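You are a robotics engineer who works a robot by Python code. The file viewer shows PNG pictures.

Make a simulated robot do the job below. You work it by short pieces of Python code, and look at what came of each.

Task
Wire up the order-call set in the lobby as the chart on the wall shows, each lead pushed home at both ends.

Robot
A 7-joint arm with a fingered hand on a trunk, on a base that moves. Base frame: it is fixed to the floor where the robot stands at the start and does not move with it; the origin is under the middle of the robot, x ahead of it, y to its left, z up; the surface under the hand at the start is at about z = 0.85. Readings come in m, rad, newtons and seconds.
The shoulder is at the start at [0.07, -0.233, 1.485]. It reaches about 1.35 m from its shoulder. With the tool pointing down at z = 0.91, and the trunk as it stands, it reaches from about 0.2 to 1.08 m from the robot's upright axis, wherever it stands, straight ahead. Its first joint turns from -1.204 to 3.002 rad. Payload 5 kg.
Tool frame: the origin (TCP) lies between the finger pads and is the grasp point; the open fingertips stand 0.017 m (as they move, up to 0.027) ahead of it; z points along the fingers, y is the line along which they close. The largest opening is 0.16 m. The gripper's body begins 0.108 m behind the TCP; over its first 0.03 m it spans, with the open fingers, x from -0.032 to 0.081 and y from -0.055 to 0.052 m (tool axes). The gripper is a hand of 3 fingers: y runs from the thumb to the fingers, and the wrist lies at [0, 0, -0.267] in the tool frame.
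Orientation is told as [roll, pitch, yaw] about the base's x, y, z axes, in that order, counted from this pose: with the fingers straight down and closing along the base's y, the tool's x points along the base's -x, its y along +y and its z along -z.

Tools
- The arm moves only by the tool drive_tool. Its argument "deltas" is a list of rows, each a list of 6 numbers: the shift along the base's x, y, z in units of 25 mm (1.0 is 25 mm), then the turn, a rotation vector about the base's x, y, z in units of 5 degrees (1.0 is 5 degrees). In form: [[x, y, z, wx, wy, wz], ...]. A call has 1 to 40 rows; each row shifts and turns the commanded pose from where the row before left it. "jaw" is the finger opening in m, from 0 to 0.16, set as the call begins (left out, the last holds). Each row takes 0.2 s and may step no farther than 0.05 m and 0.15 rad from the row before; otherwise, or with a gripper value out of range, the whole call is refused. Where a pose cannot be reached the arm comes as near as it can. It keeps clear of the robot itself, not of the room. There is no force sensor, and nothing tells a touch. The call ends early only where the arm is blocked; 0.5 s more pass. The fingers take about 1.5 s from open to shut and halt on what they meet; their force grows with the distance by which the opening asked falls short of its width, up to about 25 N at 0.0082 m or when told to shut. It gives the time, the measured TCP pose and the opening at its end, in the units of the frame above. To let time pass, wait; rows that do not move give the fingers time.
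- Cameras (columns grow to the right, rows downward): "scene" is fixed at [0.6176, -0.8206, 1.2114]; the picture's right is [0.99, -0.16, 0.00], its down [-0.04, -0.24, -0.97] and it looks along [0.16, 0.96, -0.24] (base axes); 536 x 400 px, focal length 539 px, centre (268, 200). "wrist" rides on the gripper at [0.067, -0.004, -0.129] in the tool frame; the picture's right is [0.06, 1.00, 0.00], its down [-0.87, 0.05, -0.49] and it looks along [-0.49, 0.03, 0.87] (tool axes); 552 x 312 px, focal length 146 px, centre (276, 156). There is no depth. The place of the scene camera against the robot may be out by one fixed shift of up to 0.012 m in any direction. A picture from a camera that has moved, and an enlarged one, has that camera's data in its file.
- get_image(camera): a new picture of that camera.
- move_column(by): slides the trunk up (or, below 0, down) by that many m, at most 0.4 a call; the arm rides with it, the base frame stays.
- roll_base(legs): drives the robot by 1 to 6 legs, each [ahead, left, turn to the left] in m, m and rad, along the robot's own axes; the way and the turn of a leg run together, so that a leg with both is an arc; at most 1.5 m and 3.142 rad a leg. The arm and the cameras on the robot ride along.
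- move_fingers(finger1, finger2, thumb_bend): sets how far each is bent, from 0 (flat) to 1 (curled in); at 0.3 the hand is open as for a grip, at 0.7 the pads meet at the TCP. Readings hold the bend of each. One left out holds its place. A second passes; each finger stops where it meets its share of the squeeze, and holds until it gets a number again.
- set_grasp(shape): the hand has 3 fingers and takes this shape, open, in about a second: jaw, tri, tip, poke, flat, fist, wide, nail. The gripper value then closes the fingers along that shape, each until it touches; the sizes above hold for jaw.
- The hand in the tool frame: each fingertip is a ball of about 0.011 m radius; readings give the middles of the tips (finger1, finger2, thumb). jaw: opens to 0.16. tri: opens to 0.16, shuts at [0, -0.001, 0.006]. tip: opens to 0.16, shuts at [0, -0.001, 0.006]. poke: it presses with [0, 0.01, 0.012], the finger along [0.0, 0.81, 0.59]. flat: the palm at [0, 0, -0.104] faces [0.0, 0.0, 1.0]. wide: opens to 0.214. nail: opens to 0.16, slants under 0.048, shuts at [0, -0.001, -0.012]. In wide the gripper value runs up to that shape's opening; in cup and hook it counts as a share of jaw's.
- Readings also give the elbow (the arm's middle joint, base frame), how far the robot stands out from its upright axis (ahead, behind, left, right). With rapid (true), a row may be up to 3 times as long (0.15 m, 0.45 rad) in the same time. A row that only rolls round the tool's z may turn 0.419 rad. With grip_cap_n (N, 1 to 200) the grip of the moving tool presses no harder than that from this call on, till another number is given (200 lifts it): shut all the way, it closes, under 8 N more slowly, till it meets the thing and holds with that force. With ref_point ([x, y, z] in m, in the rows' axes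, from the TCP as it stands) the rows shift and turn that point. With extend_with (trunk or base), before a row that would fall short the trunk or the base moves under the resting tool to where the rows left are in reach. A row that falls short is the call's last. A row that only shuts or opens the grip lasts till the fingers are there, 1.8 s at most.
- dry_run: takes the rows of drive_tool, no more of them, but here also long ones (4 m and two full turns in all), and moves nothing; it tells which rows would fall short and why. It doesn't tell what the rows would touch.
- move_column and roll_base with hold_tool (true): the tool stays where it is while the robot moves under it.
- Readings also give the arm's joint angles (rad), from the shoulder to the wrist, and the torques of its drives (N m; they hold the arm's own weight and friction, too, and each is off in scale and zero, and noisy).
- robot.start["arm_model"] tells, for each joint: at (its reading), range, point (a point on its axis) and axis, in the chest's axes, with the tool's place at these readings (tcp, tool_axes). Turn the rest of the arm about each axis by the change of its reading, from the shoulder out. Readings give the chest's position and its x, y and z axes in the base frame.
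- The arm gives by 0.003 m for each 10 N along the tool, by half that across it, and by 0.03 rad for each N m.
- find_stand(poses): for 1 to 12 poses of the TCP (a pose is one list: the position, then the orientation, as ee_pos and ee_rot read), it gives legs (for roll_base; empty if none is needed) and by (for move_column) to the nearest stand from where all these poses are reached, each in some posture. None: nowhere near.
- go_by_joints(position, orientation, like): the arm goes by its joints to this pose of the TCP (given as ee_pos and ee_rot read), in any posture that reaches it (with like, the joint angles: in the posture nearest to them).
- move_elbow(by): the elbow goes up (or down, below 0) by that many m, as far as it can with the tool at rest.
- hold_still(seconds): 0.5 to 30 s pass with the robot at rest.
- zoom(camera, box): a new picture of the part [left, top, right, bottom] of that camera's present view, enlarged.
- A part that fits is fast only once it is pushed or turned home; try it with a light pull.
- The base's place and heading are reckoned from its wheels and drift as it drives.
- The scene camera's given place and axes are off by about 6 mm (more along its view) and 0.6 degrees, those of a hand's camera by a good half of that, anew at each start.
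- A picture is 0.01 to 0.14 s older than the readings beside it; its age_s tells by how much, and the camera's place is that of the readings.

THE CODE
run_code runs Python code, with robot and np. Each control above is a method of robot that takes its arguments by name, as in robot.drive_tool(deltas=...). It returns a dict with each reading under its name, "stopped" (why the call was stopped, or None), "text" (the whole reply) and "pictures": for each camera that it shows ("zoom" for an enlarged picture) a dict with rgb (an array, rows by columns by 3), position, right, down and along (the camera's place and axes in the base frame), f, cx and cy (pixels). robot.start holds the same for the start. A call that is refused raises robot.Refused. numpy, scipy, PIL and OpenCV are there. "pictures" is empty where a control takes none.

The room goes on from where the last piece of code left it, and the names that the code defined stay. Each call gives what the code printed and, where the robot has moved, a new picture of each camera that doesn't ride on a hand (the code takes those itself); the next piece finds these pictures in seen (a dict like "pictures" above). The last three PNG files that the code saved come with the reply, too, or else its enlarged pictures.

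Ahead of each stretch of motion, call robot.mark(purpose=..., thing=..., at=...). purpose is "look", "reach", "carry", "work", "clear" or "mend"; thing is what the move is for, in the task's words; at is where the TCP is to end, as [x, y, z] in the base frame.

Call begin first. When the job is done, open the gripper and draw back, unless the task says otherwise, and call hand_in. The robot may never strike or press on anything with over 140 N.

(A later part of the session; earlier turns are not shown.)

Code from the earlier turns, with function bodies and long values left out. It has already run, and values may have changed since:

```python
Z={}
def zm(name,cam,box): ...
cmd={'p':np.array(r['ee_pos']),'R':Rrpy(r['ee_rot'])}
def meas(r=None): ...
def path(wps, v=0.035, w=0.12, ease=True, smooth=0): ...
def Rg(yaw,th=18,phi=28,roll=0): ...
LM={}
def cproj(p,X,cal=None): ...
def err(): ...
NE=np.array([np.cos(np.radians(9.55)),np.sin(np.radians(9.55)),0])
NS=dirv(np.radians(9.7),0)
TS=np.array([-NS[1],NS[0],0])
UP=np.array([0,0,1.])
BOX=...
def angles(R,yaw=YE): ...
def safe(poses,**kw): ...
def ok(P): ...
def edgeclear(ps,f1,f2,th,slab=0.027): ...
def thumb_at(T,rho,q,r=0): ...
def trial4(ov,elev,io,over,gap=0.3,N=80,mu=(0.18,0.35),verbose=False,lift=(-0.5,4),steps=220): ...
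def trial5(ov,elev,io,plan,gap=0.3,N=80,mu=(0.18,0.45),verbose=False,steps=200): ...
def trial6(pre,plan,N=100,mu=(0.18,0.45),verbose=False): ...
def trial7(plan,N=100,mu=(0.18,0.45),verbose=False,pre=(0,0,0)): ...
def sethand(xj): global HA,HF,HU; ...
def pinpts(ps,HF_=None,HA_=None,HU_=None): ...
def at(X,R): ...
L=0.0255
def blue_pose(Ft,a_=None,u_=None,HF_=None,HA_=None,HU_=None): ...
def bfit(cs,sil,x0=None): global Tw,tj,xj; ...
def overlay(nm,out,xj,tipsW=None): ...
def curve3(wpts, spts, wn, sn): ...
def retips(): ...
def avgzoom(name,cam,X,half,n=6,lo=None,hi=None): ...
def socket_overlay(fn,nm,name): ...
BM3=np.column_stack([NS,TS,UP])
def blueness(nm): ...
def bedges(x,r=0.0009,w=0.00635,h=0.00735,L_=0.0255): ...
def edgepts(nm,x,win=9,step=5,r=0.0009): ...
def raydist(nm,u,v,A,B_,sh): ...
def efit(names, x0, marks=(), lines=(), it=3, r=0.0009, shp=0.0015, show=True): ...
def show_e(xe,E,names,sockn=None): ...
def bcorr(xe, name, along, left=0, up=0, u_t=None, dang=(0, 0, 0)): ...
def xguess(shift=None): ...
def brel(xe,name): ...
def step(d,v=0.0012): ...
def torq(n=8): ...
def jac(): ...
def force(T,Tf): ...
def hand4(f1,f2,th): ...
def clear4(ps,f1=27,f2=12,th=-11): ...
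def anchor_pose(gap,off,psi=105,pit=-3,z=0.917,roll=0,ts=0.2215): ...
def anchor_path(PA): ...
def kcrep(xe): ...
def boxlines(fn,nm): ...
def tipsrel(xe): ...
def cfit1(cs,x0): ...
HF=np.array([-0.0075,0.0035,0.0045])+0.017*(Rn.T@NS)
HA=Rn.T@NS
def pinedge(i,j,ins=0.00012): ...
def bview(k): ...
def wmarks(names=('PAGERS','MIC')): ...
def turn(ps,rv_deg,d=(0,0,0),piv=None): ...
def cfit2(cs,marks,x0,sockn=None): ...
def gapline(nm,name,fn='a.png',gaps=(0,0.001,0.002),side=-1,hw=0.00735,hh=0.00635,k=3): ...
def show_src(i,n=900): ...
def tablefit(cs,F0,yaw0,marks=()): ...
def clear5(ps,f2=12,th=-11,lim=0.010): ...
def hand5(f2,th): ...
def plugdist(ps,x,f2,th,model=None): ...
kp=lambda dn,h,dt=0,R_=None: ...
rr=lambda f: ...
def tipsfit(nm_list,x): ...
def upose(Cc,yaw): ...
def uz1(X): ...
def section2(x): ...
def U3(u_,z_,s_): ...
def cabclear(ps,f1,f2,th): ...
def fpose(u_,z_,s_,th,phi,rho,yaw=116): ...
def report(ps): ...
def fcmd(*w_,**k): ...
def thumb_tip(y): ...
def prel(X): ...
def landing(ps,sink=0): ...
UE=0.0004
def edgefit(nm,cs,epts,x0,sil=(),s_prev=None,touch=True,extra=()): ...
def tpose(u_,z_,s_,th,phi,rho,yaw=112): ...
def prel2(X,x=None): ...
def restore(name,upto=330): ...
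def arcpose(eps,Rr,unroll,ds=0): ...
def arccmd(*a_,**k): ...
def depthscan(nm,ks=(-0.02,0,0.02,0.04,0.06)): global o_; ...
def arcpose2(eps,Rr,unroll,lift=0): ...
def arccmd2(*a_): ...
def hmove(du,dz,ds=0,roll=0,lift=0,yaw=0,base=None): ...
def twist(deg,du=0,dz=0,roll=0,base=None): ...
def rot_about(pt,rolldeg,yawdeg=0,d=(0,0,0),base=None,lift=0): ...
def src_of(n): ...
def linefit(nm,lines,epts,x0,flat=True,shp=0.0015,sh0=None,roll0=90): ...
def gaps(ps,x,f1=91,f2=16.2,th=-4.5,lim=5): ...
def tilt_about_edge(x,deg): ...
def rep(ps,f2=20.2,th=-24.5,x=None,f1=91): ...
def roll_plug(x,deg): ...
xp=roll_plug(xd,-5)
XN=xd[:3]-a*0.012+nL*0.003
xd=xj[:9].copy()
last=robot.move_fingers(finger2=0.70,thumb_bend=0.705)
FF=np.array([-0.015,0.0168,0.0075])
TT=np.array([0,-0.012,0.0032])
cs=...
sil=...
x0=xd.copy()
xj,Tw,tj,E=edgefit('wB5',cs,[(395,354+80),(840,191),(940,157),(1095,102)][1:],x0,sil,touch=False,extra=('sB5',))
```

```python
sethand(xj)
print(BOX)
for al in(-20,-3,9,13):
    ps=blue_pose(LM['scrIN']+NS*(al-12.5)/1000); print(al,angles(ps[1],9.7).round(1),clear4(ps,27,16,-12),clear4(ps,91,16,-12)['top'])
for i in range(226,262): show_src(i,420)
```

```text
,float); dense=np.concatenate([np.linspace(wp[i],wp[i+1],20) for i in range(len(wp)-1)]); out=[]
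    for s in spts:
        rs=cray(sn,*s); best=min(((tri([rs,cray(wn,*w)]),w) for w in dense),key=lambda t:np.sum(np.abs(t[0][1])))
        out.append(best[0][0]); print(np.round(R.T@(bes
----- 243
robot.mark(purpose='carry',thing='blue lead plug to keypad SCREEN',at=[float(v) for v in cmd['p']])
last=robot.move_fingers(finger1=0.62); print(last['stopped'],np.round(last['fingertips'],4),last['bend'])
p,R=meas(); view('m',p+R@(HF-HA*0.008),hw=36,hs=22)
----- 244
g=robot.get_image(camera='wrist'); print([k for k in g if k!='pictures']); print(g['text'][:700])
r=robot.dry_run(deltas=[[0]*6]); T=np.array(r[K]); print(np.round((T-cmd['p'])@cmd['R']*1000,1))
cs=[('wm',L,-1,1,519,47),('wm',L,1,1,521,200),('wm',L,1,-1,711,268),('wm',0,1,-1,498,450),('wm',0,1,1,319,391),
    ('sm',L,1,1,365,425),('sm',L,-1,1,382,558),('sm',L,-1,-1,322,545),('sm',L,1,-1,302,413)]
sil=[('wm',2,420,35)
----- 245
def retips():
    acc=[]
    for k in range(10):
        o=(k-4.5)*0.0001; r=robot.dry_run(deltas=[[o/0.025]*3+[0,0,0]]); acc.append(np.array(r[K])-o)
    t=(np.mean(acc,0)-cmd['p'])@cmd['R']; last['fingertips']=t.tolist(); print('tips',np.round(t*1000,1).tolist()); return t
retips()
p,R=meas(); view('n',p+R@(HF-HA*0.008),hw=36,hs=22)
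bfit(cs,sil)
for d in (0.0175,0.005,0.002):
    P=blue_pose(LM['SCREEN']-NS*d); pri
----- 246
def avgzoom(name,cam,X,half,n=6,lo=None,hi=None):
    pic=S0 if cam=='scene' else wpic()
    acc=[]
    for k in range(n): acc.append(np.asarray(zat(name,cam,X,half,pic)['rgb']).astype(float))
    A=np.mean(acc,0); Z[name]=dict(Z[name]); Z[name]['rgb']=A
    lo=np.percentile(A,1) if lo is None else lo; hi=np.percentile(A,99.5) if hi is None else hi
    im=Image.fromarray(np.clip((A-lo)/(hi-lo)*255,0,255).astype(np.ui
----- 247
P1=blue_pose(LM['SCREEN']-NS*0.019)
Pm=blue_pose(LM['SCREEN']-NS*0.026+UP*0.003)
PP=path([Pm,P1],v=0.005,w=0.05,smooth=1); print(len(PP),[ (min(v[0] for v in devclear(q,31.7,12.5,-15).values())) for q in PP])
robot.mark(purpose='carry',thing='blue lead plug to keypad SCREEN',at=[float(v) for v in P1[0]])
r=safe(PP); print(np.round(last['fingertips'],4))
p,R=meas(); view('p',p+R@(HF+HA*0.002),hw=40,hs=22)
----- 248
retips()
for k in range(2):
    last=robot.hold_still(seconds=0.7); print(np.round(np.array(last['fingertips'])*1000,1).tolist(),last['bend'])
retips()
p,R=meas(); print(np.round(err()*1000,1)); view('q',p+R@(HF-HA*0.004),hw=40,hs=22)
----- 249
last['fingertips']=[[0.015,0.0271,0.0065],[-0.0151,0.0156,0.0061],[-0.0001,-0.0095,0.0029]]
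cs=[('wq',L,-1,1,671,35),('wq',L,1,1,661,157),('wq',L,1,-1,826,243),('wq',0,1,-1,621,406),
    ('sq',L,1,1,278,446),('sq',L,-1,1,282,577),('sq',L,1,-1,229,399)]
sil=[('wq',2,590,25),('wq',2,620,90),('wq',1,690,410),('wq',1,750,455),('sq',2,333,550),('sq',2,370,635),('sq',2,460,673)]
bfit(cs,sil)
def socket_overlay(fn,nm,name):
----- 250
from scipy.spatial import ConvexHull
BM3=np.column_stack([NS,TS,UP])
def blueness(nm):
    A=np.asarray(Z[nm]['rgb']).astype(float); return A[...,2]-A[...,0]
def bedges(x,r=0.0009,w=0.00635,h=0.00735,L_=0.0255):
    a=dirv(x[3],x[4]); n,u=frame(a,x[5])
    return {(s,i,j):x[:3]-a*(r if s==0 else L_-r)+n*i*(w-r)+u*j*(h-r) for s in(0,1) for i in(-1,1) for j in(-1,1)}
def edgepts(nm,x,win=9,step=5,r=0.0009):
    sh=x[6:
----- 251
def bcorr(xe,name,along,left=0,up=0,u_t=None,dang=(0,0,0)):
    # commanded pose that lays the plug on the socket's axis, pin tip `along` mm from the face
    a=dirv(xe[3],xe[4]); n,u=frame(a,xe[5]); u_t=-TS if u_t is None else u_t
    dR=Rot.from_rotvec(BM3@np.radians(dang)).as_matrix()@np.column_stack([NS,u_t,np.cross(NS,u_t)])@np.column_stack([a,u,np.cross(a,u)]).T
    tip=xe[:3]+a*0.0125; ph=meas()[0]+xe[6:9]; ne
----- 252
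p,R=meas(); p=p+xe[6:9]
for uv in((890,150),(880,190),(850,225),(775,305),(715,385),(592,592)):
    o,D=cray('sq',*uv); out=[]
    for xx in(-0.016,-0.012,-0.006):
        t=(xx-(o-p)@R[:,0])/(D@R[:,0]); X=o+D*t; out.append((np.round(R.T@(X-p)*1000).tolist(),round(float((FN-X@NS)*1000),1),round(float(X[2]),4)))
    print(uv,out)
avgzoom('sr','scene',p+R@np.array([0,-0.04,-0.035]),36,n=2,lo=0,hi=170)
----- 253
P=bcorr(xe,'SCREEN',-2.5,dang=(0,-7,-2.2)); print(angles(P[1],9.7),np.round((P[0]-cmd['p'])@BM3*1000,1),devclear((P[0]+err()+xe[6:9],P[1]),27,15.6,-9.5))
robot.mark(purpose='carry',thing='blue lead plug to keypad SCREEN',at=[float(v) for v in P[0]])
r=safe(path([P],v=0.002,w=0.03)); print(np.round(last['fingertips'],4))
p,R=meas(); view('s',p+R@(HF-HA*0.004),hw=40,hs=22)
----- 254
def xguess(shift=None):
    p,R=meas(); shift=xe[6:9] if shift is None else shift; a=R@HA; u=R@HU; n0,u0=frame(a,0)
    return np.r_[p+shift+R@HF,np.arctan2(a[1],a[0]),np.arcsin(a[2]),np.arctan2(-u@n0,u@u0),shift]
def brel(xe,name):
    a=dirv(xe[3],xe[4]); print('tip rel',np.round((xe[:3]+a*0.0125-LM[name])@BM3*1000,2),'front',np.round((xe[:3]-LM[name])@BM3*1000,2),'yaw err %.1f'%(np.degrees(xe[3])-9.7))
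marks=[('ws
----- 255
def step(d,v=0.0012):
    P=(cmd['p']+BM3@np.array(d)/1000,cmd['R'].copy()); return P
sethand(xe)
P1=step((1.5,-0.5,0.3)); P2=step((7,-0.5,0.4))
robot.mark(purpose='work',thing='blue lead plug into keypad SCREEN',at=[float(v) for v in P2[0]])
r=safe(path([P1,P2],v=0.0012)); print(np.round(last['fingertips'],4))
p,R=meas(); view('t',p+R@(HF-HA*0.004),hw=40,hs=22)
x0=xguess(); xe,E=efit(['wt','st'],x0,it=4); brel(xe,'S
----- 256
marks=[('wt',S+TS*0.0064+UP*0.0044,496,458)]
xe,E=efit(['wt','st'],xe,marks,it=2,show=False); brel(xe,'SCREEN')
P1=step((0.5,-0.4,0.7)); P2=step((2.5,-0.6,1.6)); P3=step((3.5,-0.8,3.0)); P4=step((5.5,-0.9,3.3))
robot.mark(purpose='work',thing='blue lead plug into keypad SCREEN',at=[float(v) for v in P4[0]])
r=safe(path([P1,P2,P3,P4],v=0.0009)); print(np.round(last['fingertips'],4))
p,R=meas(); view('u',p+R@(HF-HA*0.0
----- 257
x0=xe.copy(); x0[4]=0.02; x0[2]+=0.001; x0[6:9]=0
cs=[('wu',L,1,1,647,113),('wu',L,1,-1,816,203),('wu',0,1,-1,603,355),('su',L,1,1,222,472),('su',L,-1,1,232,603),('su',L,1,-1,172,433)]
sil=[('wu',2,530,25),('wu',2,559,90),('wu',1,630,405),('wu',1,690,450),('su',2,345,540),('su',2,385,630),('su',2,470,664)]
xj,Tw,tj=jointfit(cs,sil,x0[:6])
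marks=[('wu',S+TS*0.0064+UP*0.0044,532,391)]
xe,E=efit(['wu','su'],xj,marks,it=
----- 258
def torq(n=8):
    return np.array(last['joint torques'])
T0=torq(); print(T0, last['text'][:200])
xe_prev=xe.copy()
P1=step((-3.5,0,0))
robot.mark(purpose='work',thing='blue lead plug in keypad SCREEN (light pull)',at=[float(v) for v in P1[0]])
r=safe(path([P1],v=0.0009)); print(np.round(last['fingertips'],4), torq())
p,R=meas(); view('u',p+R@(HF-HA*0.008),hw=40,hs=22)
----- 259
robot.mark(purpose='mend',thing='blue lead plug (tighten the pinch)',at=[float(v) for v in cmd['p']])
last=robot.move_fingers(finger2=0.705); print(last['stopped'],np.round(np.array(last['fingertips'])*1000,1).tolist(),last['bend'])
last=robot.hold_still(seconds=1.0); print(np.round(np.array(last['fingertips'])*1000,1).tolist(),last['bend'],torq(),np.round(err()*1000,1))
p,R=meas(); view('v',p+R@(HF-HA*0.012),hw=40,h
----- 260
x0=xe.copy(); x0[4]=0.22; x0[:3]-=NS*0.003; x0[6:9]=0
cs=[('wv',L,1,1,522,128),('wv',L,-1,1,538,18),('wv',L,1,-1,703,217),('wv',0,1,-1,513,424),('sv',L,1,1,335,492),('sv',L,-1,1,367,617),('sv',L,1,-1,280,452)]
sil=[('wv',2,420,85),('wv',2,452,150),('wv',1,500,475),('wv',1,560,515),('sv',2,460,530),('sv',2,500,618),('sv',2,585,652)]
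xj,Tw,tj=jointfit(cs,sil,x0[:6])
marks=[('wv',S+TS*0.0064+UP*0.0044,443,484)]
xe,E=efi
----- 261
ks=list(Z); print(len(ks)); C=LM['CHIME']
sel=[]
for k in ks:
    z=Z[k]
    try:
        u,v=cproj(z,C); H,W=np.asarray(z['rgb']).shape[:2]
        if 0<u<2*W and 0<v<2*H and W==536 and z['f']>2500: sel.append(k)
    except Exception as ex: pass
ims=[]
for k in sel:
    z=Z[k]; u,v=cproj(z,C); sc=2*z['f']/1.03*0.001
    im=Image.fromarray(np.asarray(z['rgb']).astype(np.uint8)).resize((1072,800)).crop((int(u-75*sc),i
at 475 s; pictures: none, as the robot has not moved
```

```python
sethand(xj)
print({k:np.round(v,3).tolist() for k,v in BOX.items()})
for al in(-20,-3,9,13):
    ps=blue_pose(LM['scrIN']+NS*(al-12.5)/1000); print(al,angles(ps[1],9.7).round(1),clear4(ps,27,16,-12),clear4(ps,91,16,-12)['top'])
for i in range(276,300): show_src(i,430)
```

```text
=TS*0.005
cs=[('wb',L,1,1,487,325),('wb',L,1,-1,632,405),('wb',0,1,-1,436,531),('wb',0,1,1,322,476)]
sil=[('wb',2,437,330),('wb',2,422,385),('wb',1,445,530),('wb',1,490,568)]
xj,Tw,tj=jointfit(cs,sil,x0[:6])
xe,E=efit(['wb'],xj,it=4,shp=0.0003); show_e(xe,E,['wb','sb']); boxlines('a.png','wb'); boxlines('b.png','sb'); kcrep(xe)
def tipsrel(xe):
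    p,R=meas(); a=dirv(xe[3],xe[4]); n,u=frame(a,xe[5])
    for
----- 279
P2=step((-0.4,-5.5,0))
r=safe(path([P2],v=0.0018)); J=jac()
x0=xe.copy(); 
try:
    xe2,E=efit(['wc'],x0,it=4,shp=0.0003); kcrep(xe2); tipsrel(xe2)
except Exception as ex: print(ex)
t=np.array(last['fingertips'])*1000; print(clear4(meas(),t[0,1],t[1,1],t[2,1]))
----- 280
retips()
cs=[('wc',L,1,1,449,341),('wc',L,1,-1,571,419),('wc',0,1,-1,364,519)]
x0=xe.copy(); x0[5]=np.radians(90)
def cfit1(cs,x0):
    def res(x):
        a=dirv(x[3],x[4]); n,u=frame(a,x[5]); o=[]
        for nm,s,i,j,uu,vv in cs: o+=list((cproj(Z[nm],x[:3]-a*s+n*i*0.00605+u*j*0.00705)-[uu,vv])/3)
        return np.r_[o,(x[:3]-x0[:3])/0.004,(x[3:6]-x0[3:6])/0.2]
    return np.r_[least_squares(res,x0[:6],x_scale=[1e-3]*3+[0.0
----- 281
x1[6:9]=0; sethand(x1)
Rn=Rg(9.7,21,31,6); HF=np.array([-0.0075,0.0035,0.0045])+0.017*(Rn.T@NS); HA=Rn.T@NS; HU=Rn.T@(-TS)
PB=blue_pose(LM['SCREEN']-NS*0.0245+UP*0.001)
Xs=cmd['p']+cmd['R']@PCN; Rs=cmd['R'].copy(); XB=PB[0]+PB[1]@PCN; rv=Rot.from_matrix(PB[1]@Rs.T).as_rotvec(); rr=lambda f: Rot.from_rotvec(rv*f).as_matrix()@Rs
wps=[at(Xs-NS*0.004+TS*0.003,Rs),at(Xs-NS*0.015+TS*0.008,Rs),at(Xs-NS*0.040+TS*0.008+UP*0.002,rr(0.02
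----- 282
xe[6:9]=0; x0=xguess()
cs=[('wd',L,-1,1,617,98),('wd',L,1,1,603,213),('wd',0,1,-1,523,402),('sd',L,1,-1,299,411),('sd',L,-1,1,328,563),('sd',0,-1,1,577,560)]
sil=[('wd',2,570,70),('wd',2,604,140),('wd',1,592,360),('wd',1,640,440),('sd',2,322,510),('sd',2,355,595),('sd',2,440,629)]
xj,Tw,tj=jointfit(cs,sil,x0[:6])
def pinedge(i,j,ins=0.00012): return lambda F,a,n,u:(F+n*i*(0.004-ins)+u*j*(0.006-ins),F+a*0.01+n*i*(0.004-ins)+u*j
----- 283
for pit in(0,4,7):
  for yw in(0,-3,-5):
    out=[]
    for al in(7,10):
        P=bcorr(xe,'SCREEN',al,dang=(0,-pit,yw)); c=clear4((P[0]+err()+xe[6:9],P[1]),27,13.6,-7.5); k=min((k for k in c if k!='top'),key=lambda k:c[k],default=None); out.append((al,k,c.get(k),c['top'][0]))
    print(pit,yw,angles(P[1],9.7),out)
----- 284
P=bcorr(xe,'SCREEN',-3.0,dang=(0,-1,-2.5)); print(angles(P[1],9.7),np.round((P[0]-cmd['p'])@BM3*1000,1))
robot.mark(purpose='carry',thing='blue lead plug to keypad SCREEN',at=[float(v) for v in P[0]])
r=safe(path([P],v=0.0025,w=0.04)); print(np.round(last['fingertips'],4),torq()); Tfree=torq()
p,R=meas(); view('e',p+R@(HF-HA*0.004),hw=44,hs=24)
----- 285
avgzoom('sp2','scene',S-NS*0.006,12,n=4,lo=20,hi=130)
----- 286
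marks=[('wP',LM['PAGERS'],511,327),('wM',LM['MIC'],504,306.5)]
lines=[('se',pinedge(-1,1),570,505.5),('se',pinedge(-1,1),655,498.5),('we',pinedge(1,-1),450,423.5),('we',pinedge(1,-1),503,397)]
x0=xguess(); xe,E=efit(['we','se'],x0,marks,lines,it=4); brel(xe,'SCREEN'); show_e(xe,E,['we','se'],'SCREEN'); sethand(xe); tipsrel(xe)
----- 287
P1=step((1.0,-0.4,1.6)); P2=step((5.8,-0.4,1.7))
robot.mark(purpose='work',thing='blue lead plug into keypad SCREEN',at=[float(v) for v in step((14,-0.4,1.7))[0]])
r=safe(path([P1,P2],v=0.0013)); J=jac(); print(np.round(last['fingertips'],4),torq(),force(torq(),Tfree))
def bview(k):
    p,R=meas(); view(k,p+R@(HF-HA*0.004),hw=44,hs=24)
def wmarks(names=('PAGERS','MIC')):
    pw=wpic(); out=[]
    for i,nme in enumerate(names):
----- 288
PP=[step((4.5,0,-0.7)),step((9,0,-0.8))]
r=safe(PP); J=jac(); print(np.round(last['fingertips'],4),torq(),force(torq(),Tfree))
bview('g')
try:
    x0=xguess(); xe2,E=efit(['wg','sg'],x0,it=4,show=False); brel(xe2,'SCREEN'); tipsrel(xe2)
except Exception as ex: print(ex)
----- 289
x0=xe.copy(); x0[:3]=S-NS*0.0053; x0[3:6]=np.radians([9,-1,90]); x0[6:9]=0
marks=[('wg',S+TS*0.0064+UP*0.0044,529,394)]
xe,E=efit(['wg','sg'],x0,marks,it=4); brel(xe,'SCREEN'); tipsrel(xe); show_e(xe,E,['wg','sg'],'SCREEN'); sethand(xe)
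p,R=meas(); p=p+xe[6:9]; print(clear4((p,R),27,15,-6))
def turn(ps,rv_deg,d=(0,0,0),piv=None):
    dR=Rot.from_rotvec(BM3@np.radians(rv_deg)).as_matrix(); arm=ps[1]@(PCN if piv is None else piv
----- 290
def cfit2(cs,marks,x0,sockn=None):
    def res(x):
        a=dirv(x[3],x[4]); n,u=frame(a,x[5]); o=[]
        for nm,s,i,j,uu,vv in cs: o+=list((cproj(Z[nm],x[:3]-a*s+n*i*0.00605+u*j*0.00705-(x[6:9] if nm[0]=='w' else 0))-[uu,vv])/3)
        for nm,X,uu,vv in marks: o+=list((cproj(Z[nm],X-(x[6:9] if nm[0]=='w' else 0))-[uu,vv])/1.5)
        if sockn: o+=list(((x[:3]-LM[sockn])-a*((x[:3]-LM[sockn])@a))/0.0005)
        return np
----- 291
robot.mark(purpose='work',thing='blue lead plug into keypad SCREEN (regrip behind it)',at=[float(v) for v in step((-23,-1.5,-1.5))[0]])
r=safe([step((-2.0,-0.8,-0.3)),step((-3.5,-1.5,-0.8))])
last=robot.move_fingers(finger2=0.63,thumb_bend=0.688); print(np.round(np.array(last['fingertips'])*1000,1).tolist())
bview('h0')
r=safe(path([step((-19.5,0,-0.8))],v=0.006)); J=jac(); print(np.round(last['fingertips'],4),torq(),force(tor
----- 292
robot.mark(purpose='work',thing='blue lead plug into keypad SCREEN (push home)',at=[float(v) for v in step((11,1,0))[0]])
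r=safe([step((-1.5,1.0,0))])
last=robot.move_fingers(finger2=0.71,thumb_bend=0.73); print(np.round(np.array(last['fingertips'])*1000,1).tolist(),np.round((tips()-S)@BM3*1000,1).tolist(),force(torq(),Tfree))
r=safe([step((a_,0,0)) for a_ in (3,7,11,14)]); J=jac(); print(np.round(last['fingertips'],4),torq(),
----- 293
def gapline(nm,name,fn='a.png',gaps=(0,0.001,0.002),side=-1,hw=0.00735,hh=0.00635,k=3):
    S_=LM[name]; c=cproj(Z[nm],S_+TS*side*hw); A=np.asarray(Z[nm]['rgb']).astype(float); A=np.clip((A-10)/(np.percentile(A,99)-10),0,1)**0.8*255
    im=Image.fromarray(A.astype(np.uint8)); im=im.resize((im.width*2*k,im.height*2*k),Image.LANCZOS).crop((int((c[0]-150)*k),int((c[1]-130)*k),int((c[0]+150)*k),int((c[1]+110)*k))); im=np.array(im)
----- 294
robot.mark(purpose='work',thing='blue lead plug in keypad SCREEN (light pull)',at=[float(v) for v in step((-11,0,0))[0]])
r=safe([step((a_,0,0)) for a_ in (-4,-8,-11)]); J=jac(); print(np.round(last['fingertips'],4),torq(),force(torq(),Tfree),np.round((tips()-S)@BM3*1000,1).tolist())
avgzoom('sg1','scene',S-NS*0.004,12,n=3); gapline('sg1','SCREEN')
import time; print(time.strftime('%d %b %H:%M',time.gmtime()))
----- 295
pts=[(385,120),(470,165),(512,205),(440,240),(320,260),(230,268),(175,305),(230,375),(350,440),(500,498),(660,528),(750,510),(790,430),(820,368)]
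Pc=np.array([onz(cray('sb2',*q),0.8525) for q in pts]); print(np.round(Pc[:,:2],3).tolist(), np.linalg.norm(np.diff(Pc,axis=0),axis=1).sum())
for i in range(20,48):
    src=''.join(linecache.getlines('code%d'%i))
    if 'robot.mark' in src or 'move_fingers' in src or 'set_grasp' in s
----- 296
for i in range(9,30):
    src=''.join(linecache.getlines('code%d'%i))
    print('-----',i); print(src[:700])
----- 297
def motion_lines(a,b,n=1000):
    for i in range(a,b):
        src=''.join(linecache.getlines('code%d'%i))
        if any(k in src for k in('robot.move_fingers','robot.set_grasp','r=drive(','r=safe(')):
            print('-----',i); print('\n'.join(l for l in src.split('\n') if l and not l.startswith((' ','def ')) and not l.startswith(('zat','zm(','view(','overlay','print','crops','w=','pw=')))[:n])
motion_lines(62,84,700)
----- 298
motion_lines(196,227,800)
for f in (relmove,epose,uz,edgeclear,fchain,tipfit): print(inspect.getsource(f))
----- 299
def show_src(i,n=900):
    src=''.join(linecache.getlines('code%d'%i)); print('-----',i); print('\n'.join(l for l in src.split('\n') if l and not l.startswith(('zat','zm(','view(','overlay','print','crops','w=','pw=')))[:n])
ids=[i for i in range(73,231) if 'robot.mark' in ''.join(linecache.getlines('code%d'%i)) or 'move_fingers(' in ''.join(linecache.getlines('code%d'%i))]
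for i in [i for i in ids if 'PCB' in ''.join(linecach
at 475 s; pictures: none, as the robot has not moved
```

```python
sethand(xj)
print({k:np.round(v,3).tolist() for k,v in BOX.items()})
for al in(-20,-3,9,13):
    ps=blue_pose(LM['scrIN']+NS*(al-12.5)/1000); print(al,angles(ps[1],9.7).round(1),clear4(ps,27,16,-12),clear4(ps,91,16,-12)['top'])
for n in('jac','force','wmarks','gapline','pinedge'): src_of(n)
zm('sC','scene',[100,190,400,400])
```

```text
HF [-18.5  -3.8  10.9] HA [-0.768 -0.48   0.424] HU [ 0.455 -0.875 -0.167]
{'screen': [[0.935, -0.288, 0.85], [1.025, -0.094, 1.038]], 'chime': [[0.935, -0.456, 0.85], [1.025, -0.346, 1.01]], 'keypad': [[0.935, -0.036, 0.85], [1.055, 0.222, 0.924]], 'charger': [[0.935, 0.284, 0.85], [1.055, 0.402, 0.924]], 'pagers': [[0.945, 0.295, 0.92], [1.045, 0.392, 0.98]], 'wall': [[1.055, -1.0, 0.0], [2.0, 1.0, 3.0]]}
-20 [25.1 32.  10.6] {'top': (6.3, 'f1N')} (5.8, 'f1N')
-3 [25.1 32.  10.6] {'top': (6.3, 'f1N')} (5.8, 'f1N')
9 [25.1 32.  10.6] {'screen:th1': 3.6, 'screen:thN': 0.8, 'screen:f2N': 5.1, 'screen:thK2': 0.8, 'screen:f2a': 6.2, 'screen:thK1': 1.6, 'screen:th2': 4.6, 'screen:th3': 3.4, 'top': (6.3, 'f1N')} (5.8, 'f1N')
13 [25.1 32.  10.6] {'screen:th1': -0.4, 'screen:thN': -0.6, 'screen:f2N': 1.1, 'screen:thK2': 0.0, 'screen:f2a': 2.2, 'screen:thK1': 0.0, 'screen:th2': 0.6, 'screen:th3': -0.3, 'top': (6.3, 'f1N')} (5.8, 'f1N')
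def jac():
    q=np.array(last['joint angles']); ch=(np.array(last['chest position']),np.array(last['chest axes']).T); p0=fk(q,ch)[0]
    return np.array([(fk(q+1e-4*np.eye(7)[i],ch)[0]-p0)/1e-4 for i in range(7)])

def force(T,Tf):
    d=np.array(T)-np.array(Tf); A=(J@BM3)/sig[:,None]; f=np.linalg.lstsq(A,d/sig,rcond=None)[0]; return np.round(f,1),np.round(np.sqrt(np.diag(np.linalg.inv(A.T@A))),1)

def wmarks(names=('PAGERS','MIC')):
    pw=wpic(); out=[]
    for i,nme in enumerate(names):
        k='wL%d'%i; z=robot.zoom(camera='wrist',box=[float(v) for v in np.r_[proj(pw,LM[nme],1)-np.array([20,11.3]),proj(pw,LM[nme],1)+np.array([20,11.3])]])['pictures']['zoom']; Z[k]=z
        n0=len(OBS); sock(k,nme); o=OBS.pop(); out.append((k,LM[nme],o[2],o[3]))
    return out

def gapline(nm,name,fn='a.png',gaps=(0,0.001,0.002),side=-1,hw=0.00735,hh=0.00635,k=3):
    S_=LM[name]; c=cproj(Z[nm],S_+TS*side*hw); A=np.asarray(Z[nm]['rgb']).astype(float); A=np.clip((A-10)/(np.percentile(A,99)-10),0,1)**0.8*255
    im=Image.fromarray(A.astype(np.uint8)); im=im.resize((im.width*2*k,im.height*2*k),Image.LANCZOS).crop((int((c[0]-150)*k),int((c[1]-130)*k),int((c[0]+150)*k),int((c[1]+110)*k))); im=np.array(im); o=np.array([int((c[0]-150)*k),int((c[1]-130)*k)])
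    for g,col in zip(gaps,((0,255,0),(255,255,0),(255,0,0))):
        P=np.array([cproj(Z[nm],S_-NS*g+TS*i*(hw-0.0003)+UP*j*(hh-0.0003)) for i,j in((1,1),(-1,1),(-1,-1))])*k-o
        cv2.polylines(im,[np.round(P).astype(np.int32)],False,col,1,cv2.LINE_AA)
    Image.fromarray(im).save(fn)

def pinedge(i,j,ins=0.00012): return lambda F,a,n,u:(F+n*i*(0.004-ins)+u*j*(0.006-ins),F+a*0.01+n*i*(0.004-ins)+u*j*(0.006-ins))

at 475 s; pictures: sC.png
```

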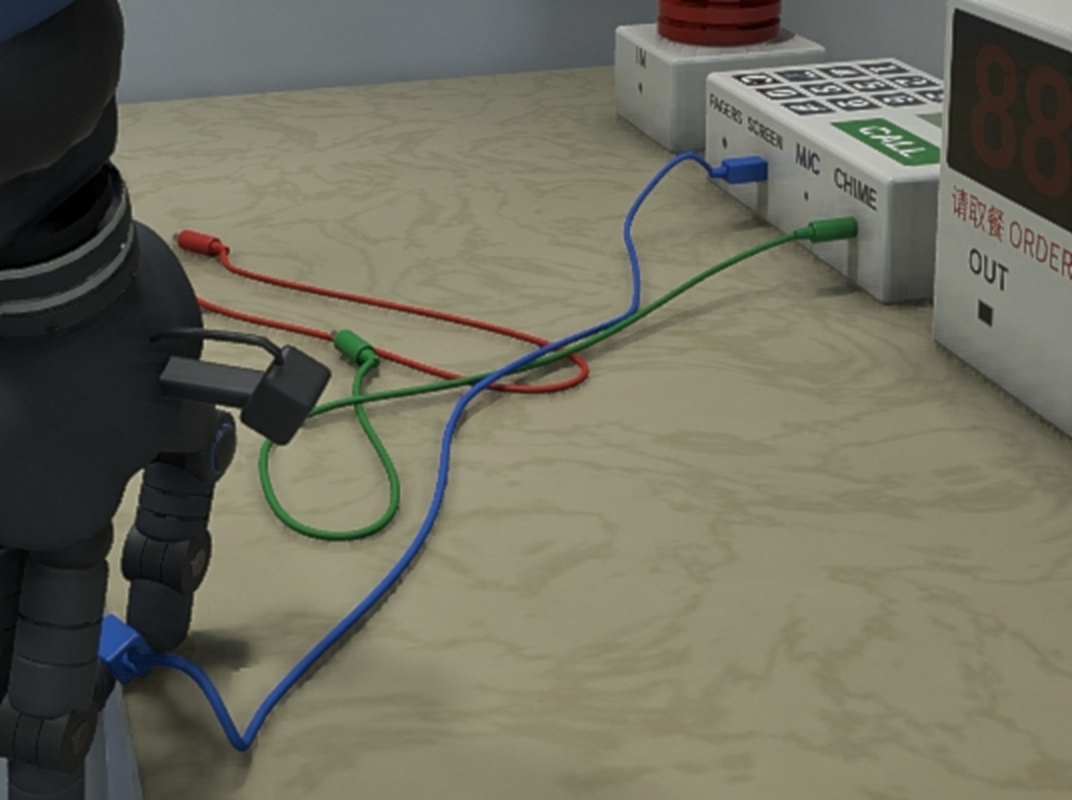

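```python
PCN=np.array([-0.0072,0.0025,0.006])
X0=cmd['p']+cmd['R']@PCN; Rs=cmd['R'].copy()
PB=blue_pose(LM['scrIN']-NS*0.0235+UP*0.001); PA=blue_pose(LM['scrIN']-NS*0.060+UP*0.018)
W=[at(X0-NE*0.002+UP*0.010,Rs),at(X0-NE*0.003+UP*0.045,Rs),at(X0+NE*0.005+UP*0.10,Rg(116,17,28,-8)),at([0.65,-0.17,0.995],Rg(68,20,30,3)),at([0.80,-0.11,0.96],Rg(20,24,32,10)),PA,PB]
P1=path(W[:2],v=0.008,w=0.1)
PP=path(W,v=0.02,w=0.09,smooth=0.8); print(len(PP),ok(PP))
print([clear4(q,91,16,-12) for q in PP[-7:]])
print([min(v for k,v in edgeclear((q[0]+err()+xj[6:9]-NE*UE,q[1]),91,16,-12).items()) if edgeclear((q[0]-NE*UE,q[1]),91,16,-12) else None for q in PP[:12]])
```

```text
33 OK
[{'top': (55.4, 'f1N')}, {'top': (44.7, 'f1N')}, {'top': (34.1, 'f1N')}, {'top': (24.0, 'f1N')}, {'top': (15.2, 'f1N')}, {'top': (9.6, 'f1N')}, {'top': (6.8, 'f1N')}]
[np.float64(6.7), np.float64(12.0), np.float64(24.3), None, None, None, None, None, None, None, None, None]
at 475 s; pictures: scene
```

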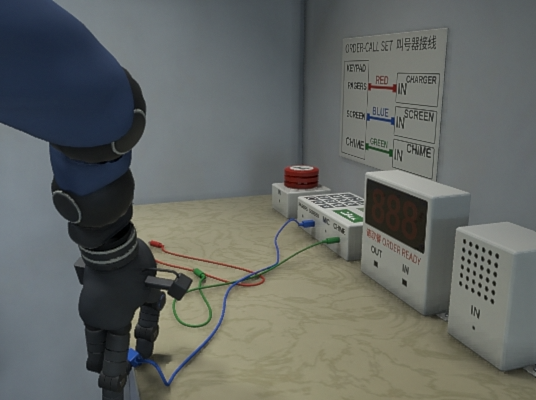

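```python
robot.mark(purpose='carry',thing='blue lead plug to screen IN',at=[float(v) for v in PB[0]])
PP=[at(X0-NE*0.0005+UP*0.002,Rs)]+path(W[:5],v=0.02,w=0.09,smooth=0.8)
r=safe(PP); retips(); print(last['joint angles'])
zm('sC','scene',[100,190,460,400])
p,R=meas(); avgzoom('wC','wrist',p+R@PCN,60,n=1)
```

```text
err mm [-0.2 -1.7 -0.2] deg [-0.13 -0.49  0.14]
tips [[15.6, 91.6, 6.6], [-14.7, 15.6, 7.3], [0.3, -11.5, 4.2]]
[1.37, 0.761, -1.716, 1.866, -0.887, -0.37, 0.08]
at 481 s; pictures: scene, sC.png, wC.png
```

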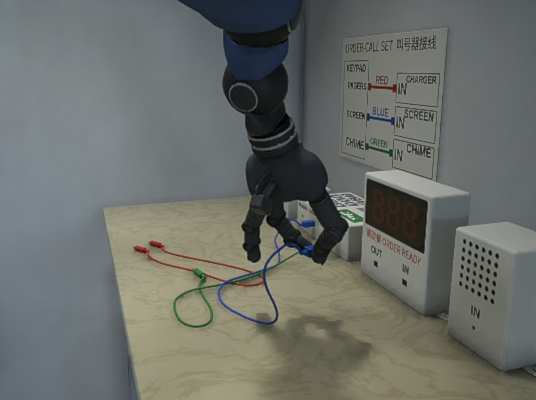

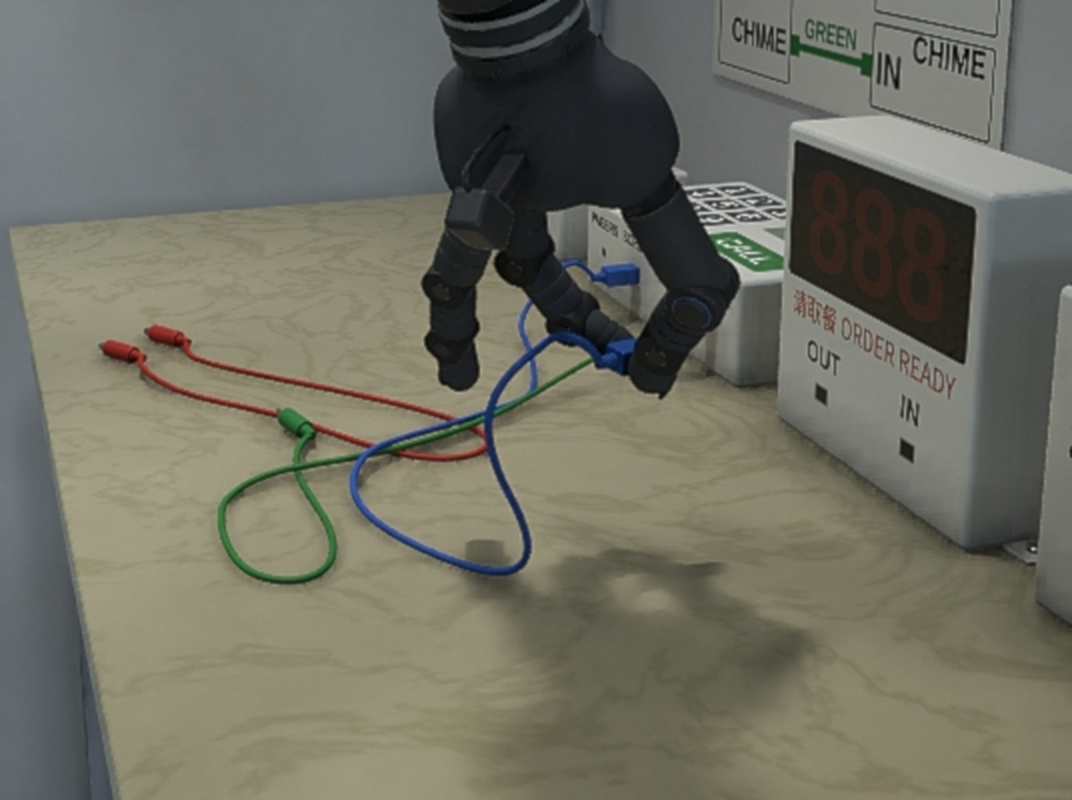

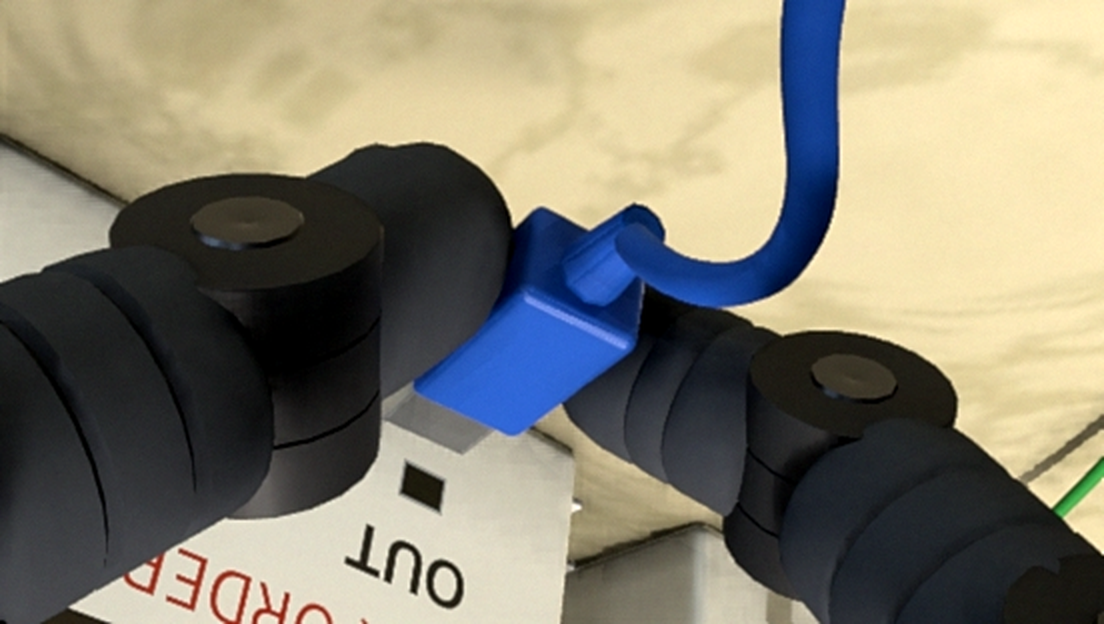

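```python
PP=path([PA,PB],v=0.014,w=0.06,smooth=0.8)
r=safe(PP); retips(); print(last['joint angles'],last['joint torques'])
S=LM['scrIN']
p,R=meas(); X=p+R@(HF+HA*0.002)
avgzoom('wD','wrist',X,44,n=3); avgzoom('sD','scene',X,30,n=3)
```

```text
err mm [ 0.9  1.2 -1.4] deg [-0.39 -0.05  0.02]
tips [[15.3, 91.4, 6.5], [-14.9, 15.5, 7.0], [0.1, -11.6, 3.9]]
[1.286, 0.565, -1.7, 1.499, -0.801, -0.372, 0.087] [55.36, 3.57, 19.5, 4.33, 2.01, -0.43, 0.18]
at 484 s; pictures: scene, wD.png, sD.png
```

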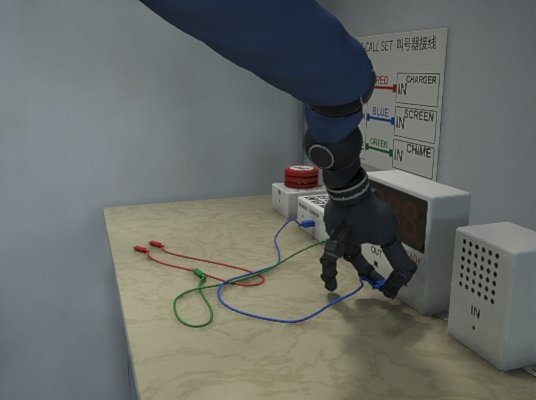

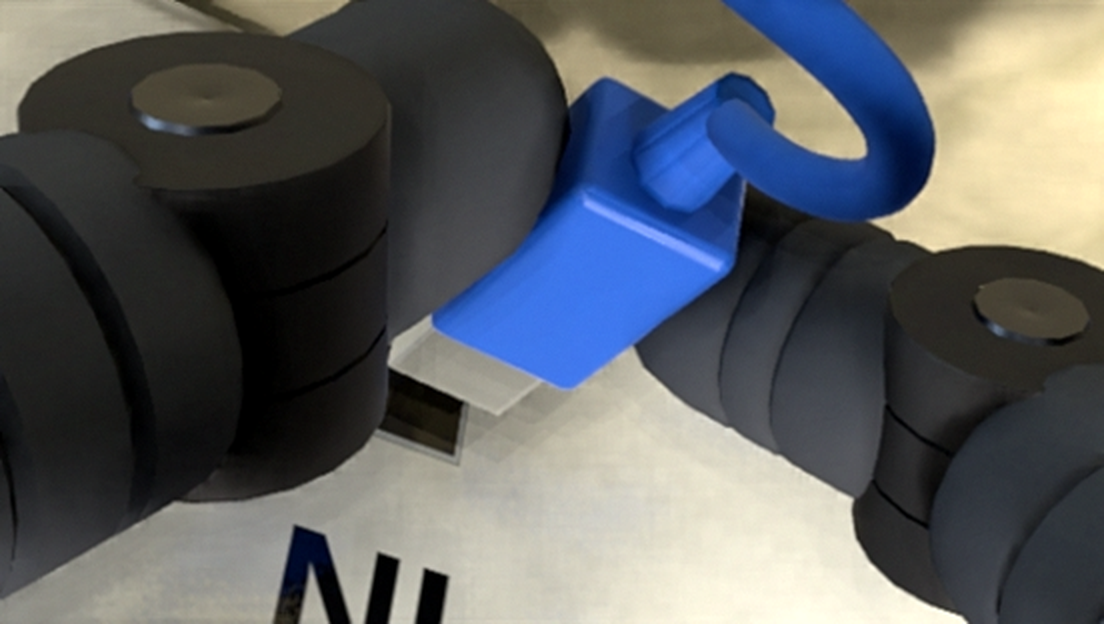

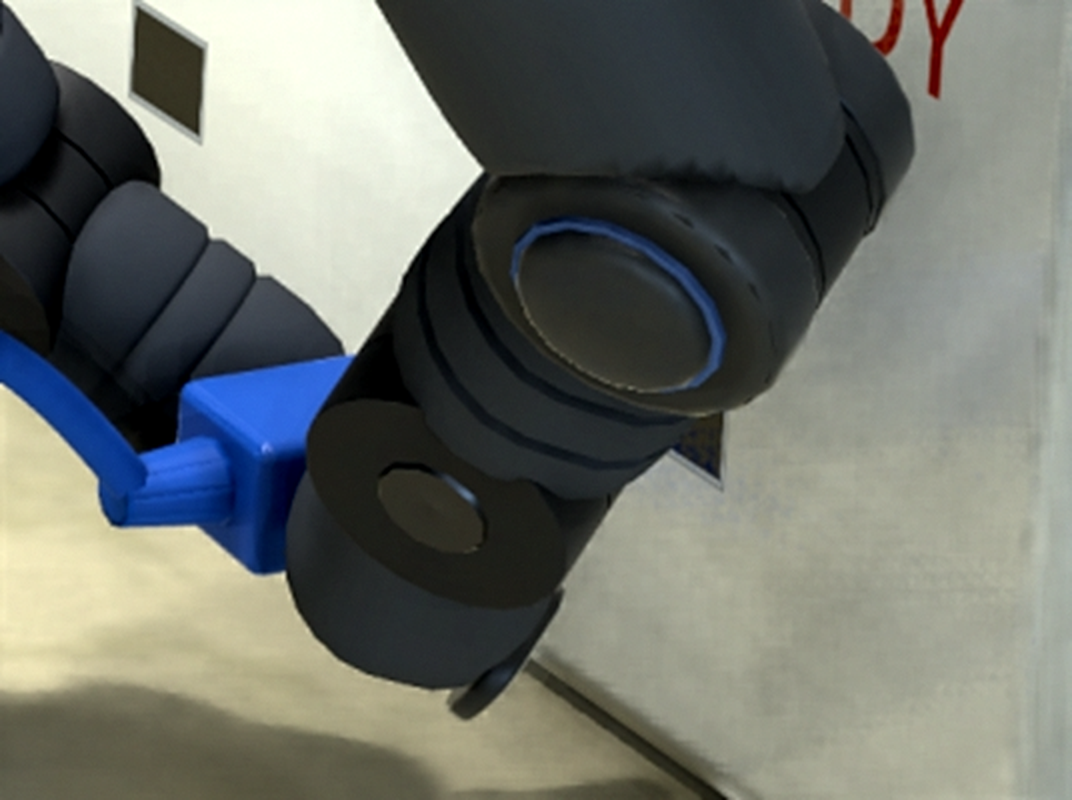

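```python
for nm,name in(('sD','scrIN'),('sD','OUT'),('wD','scrIN')):
    print(nm,name,[np.round(cproj(Z[nm],LM[name]+TS*i*0.0064+UP*j*0.0044),1).tolist() for i,j in((1,1),(-1,1),(-1,-1),(1,-1))])
xe=np.zeros(9); x0=xguess()
cs=[('wD',L,1,1,588,192),('wD',L,1,-1,729,268),('wD',0,1,1,434,322),('wD',0,1,-1,570,388),('wD',L,-1,1,606,79),('sD',L,1,-1,184,384),('sD',L,1,1,265,450),('sD',L,-1,1,257,573)]
marks=[('wD',S+TS*0.0064+UP*0.0044,456,457)]
x1=cfit2(cs,marks,x0)
lines=[('wD',pinedge(1,-1),503,411),('wD',pinedge(1,-1),540,382),('wD',pinedge(1,1),398,363),('wD',pinedge(1,1),430,334)]
xe,E=efit(['wD','sD'],x1,marks,lines,it=4); brel(xe,'scrIN'); show_e(xe,E,['wD','sD'],'scrIN'); tipsrel(xe)
```

```text
sD scrIN [[645.6, 335.7], [725.3, 387.6], [719.3, 480.0], [639.8, 426.9]]
sD OUT [[136.9, 7.0], [203.2, 50.2], [198.9, 135.3], [132.8, 91.1]]
wD scrIN [[459.8, 454.7], [341.2, 411.2], [357.6, 331.3], [472.6, 375.8]]
rms 0.88 [10.1 -0.7 93.1] [-1.6 -0.6  0.7]
n 168 rms 0.42 ang [10.   1.2 92.7] +- [0.4 0.5 0.6] shift [-1.8 -0.7  0.9]
{('wD', (1, -1, 1), (1, -1, -1)): (14, 0.0), ('wD', (1, -1, -1), (1, 1, -1)): (16, 0.1), ('wD', (1, 1, -1), (0, 1, -1)): (38, -0.2), ('wD', (0, 1, -1), (0, 1, 1)): (27, 0.1), ('wD', (0, 1, 1), (0, -1, 1)): (3, -0.5), ('wD', (0, -1, 1), (1, -1, 1)): (7, -0.2), ('sD', (1, -1, 1), (1, -1, -1)): (16, -0.1), ('sD', (1, -1, -1), (1, 1, -1)): (9, 0.1), ('sD', (1, 1, -1), (0, 1, -1)): (34, 0.0), ('sD', (0, -1, 1), (1, -1, 1)): (4, -0.0)} [ 0.4  0.6 -2.7 -2.4  0.  -2.8 -1.2 -0.5  0.6]
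tip rel [-9.68 -0.47  0.71] front [-22.18  -0.54   0.45] yaw err 0.3
f1 n/u/s [-19.7 -67.7  75.6]
f2 n/u/s [ -0.  -15.9  15.7]
th n/u/s [-0.6 15.3 15.7]
at 484 s; pictures: a.png, b.png
```

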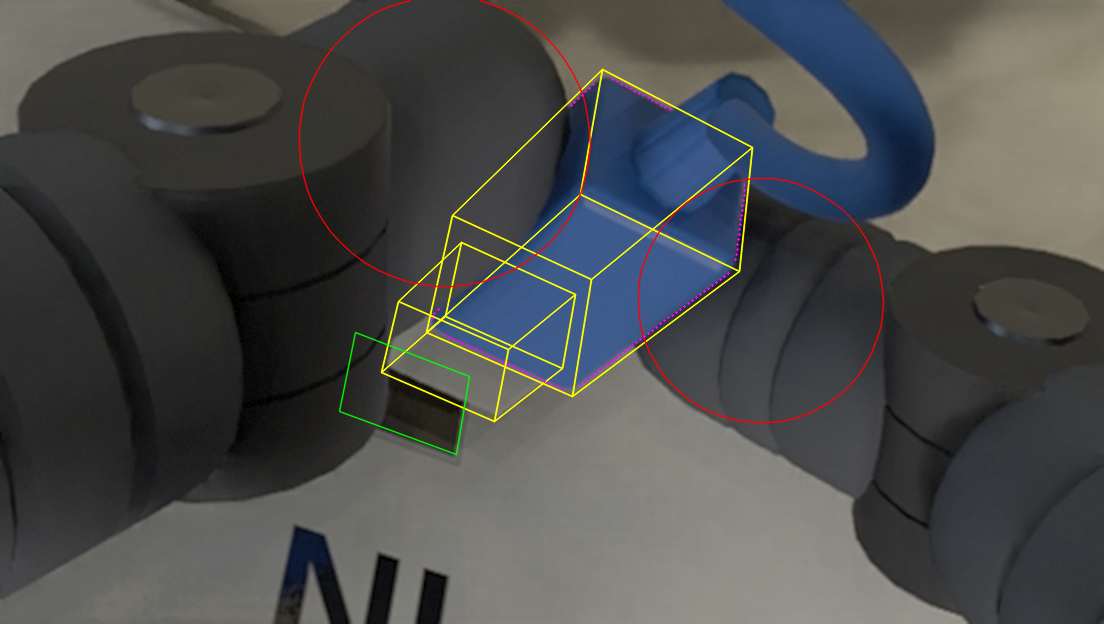

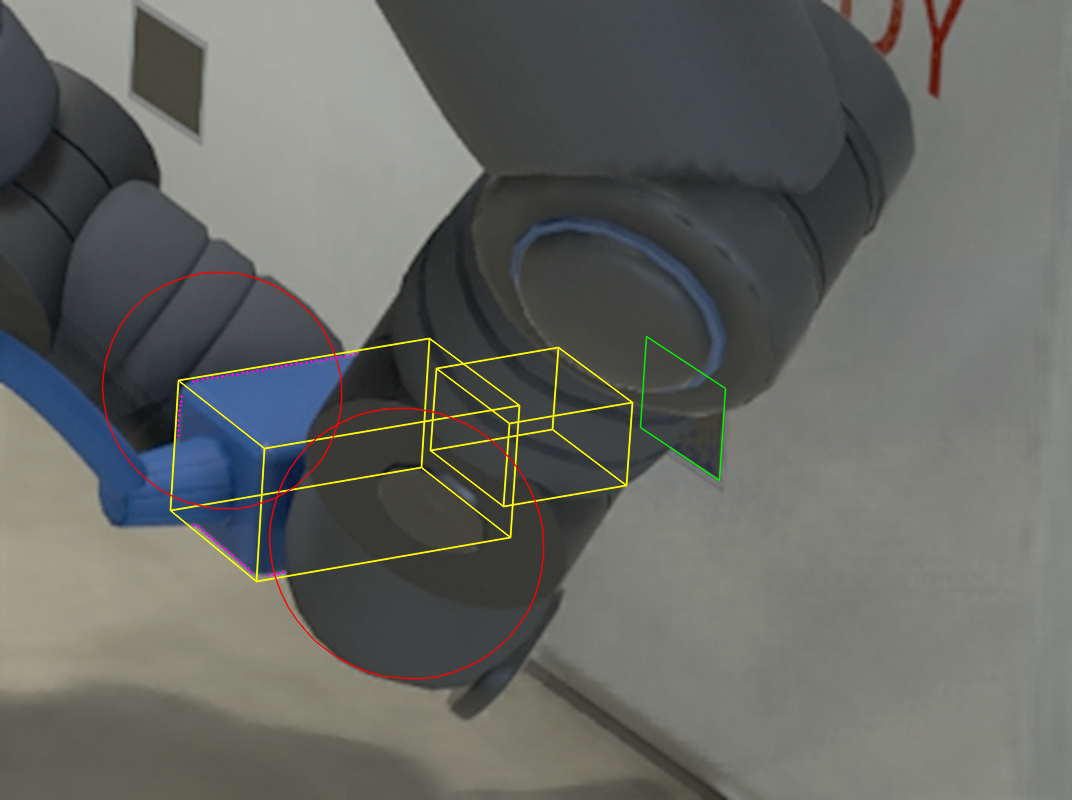

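```python
sethand(xe)
P=bcorr(xe,'scrIN',-2.5,dang=(0,-1,0)); print(angles(P[1],9.7).round(1),np.round((P[0]-cmd['p'])@BM3*1000,1))
r=safe(path([P],v=0.0025,w=0.03)); retips(); Tfree=torq(); print(Tfree)
p,R=meas(); X=p+R@(HF+HA*0.002)
avgzoom('wE','wrist',X,40,n=3); avgzoom('sE','scene',X,30,n=3); avgzoom('wE2','wrist',S-xe[6:9]-NS*0.003,18,n=4)
```

```text
HF [-19.6  -5.8  11.5] HA [-0.78  -0.477  0.406] HU [ 0.474 -0.873 -0.116]
[25.  31.6  7.7] [ 7.2  0.7 -0.3]
err mm [-1.5  0.3 -0.5] deg [-0.13 -0.25 -0.03]
tips [[15.4, 91.3, 6.4], [-14.8, 15.3, 7.1], [0.2, -11.7, 3.8]]
[59.16  4.32 17.57  3.79  1.7  -0.28  0.01]
at 485 s; pictures: scene, wE.png, sE.png, wE2.png
```

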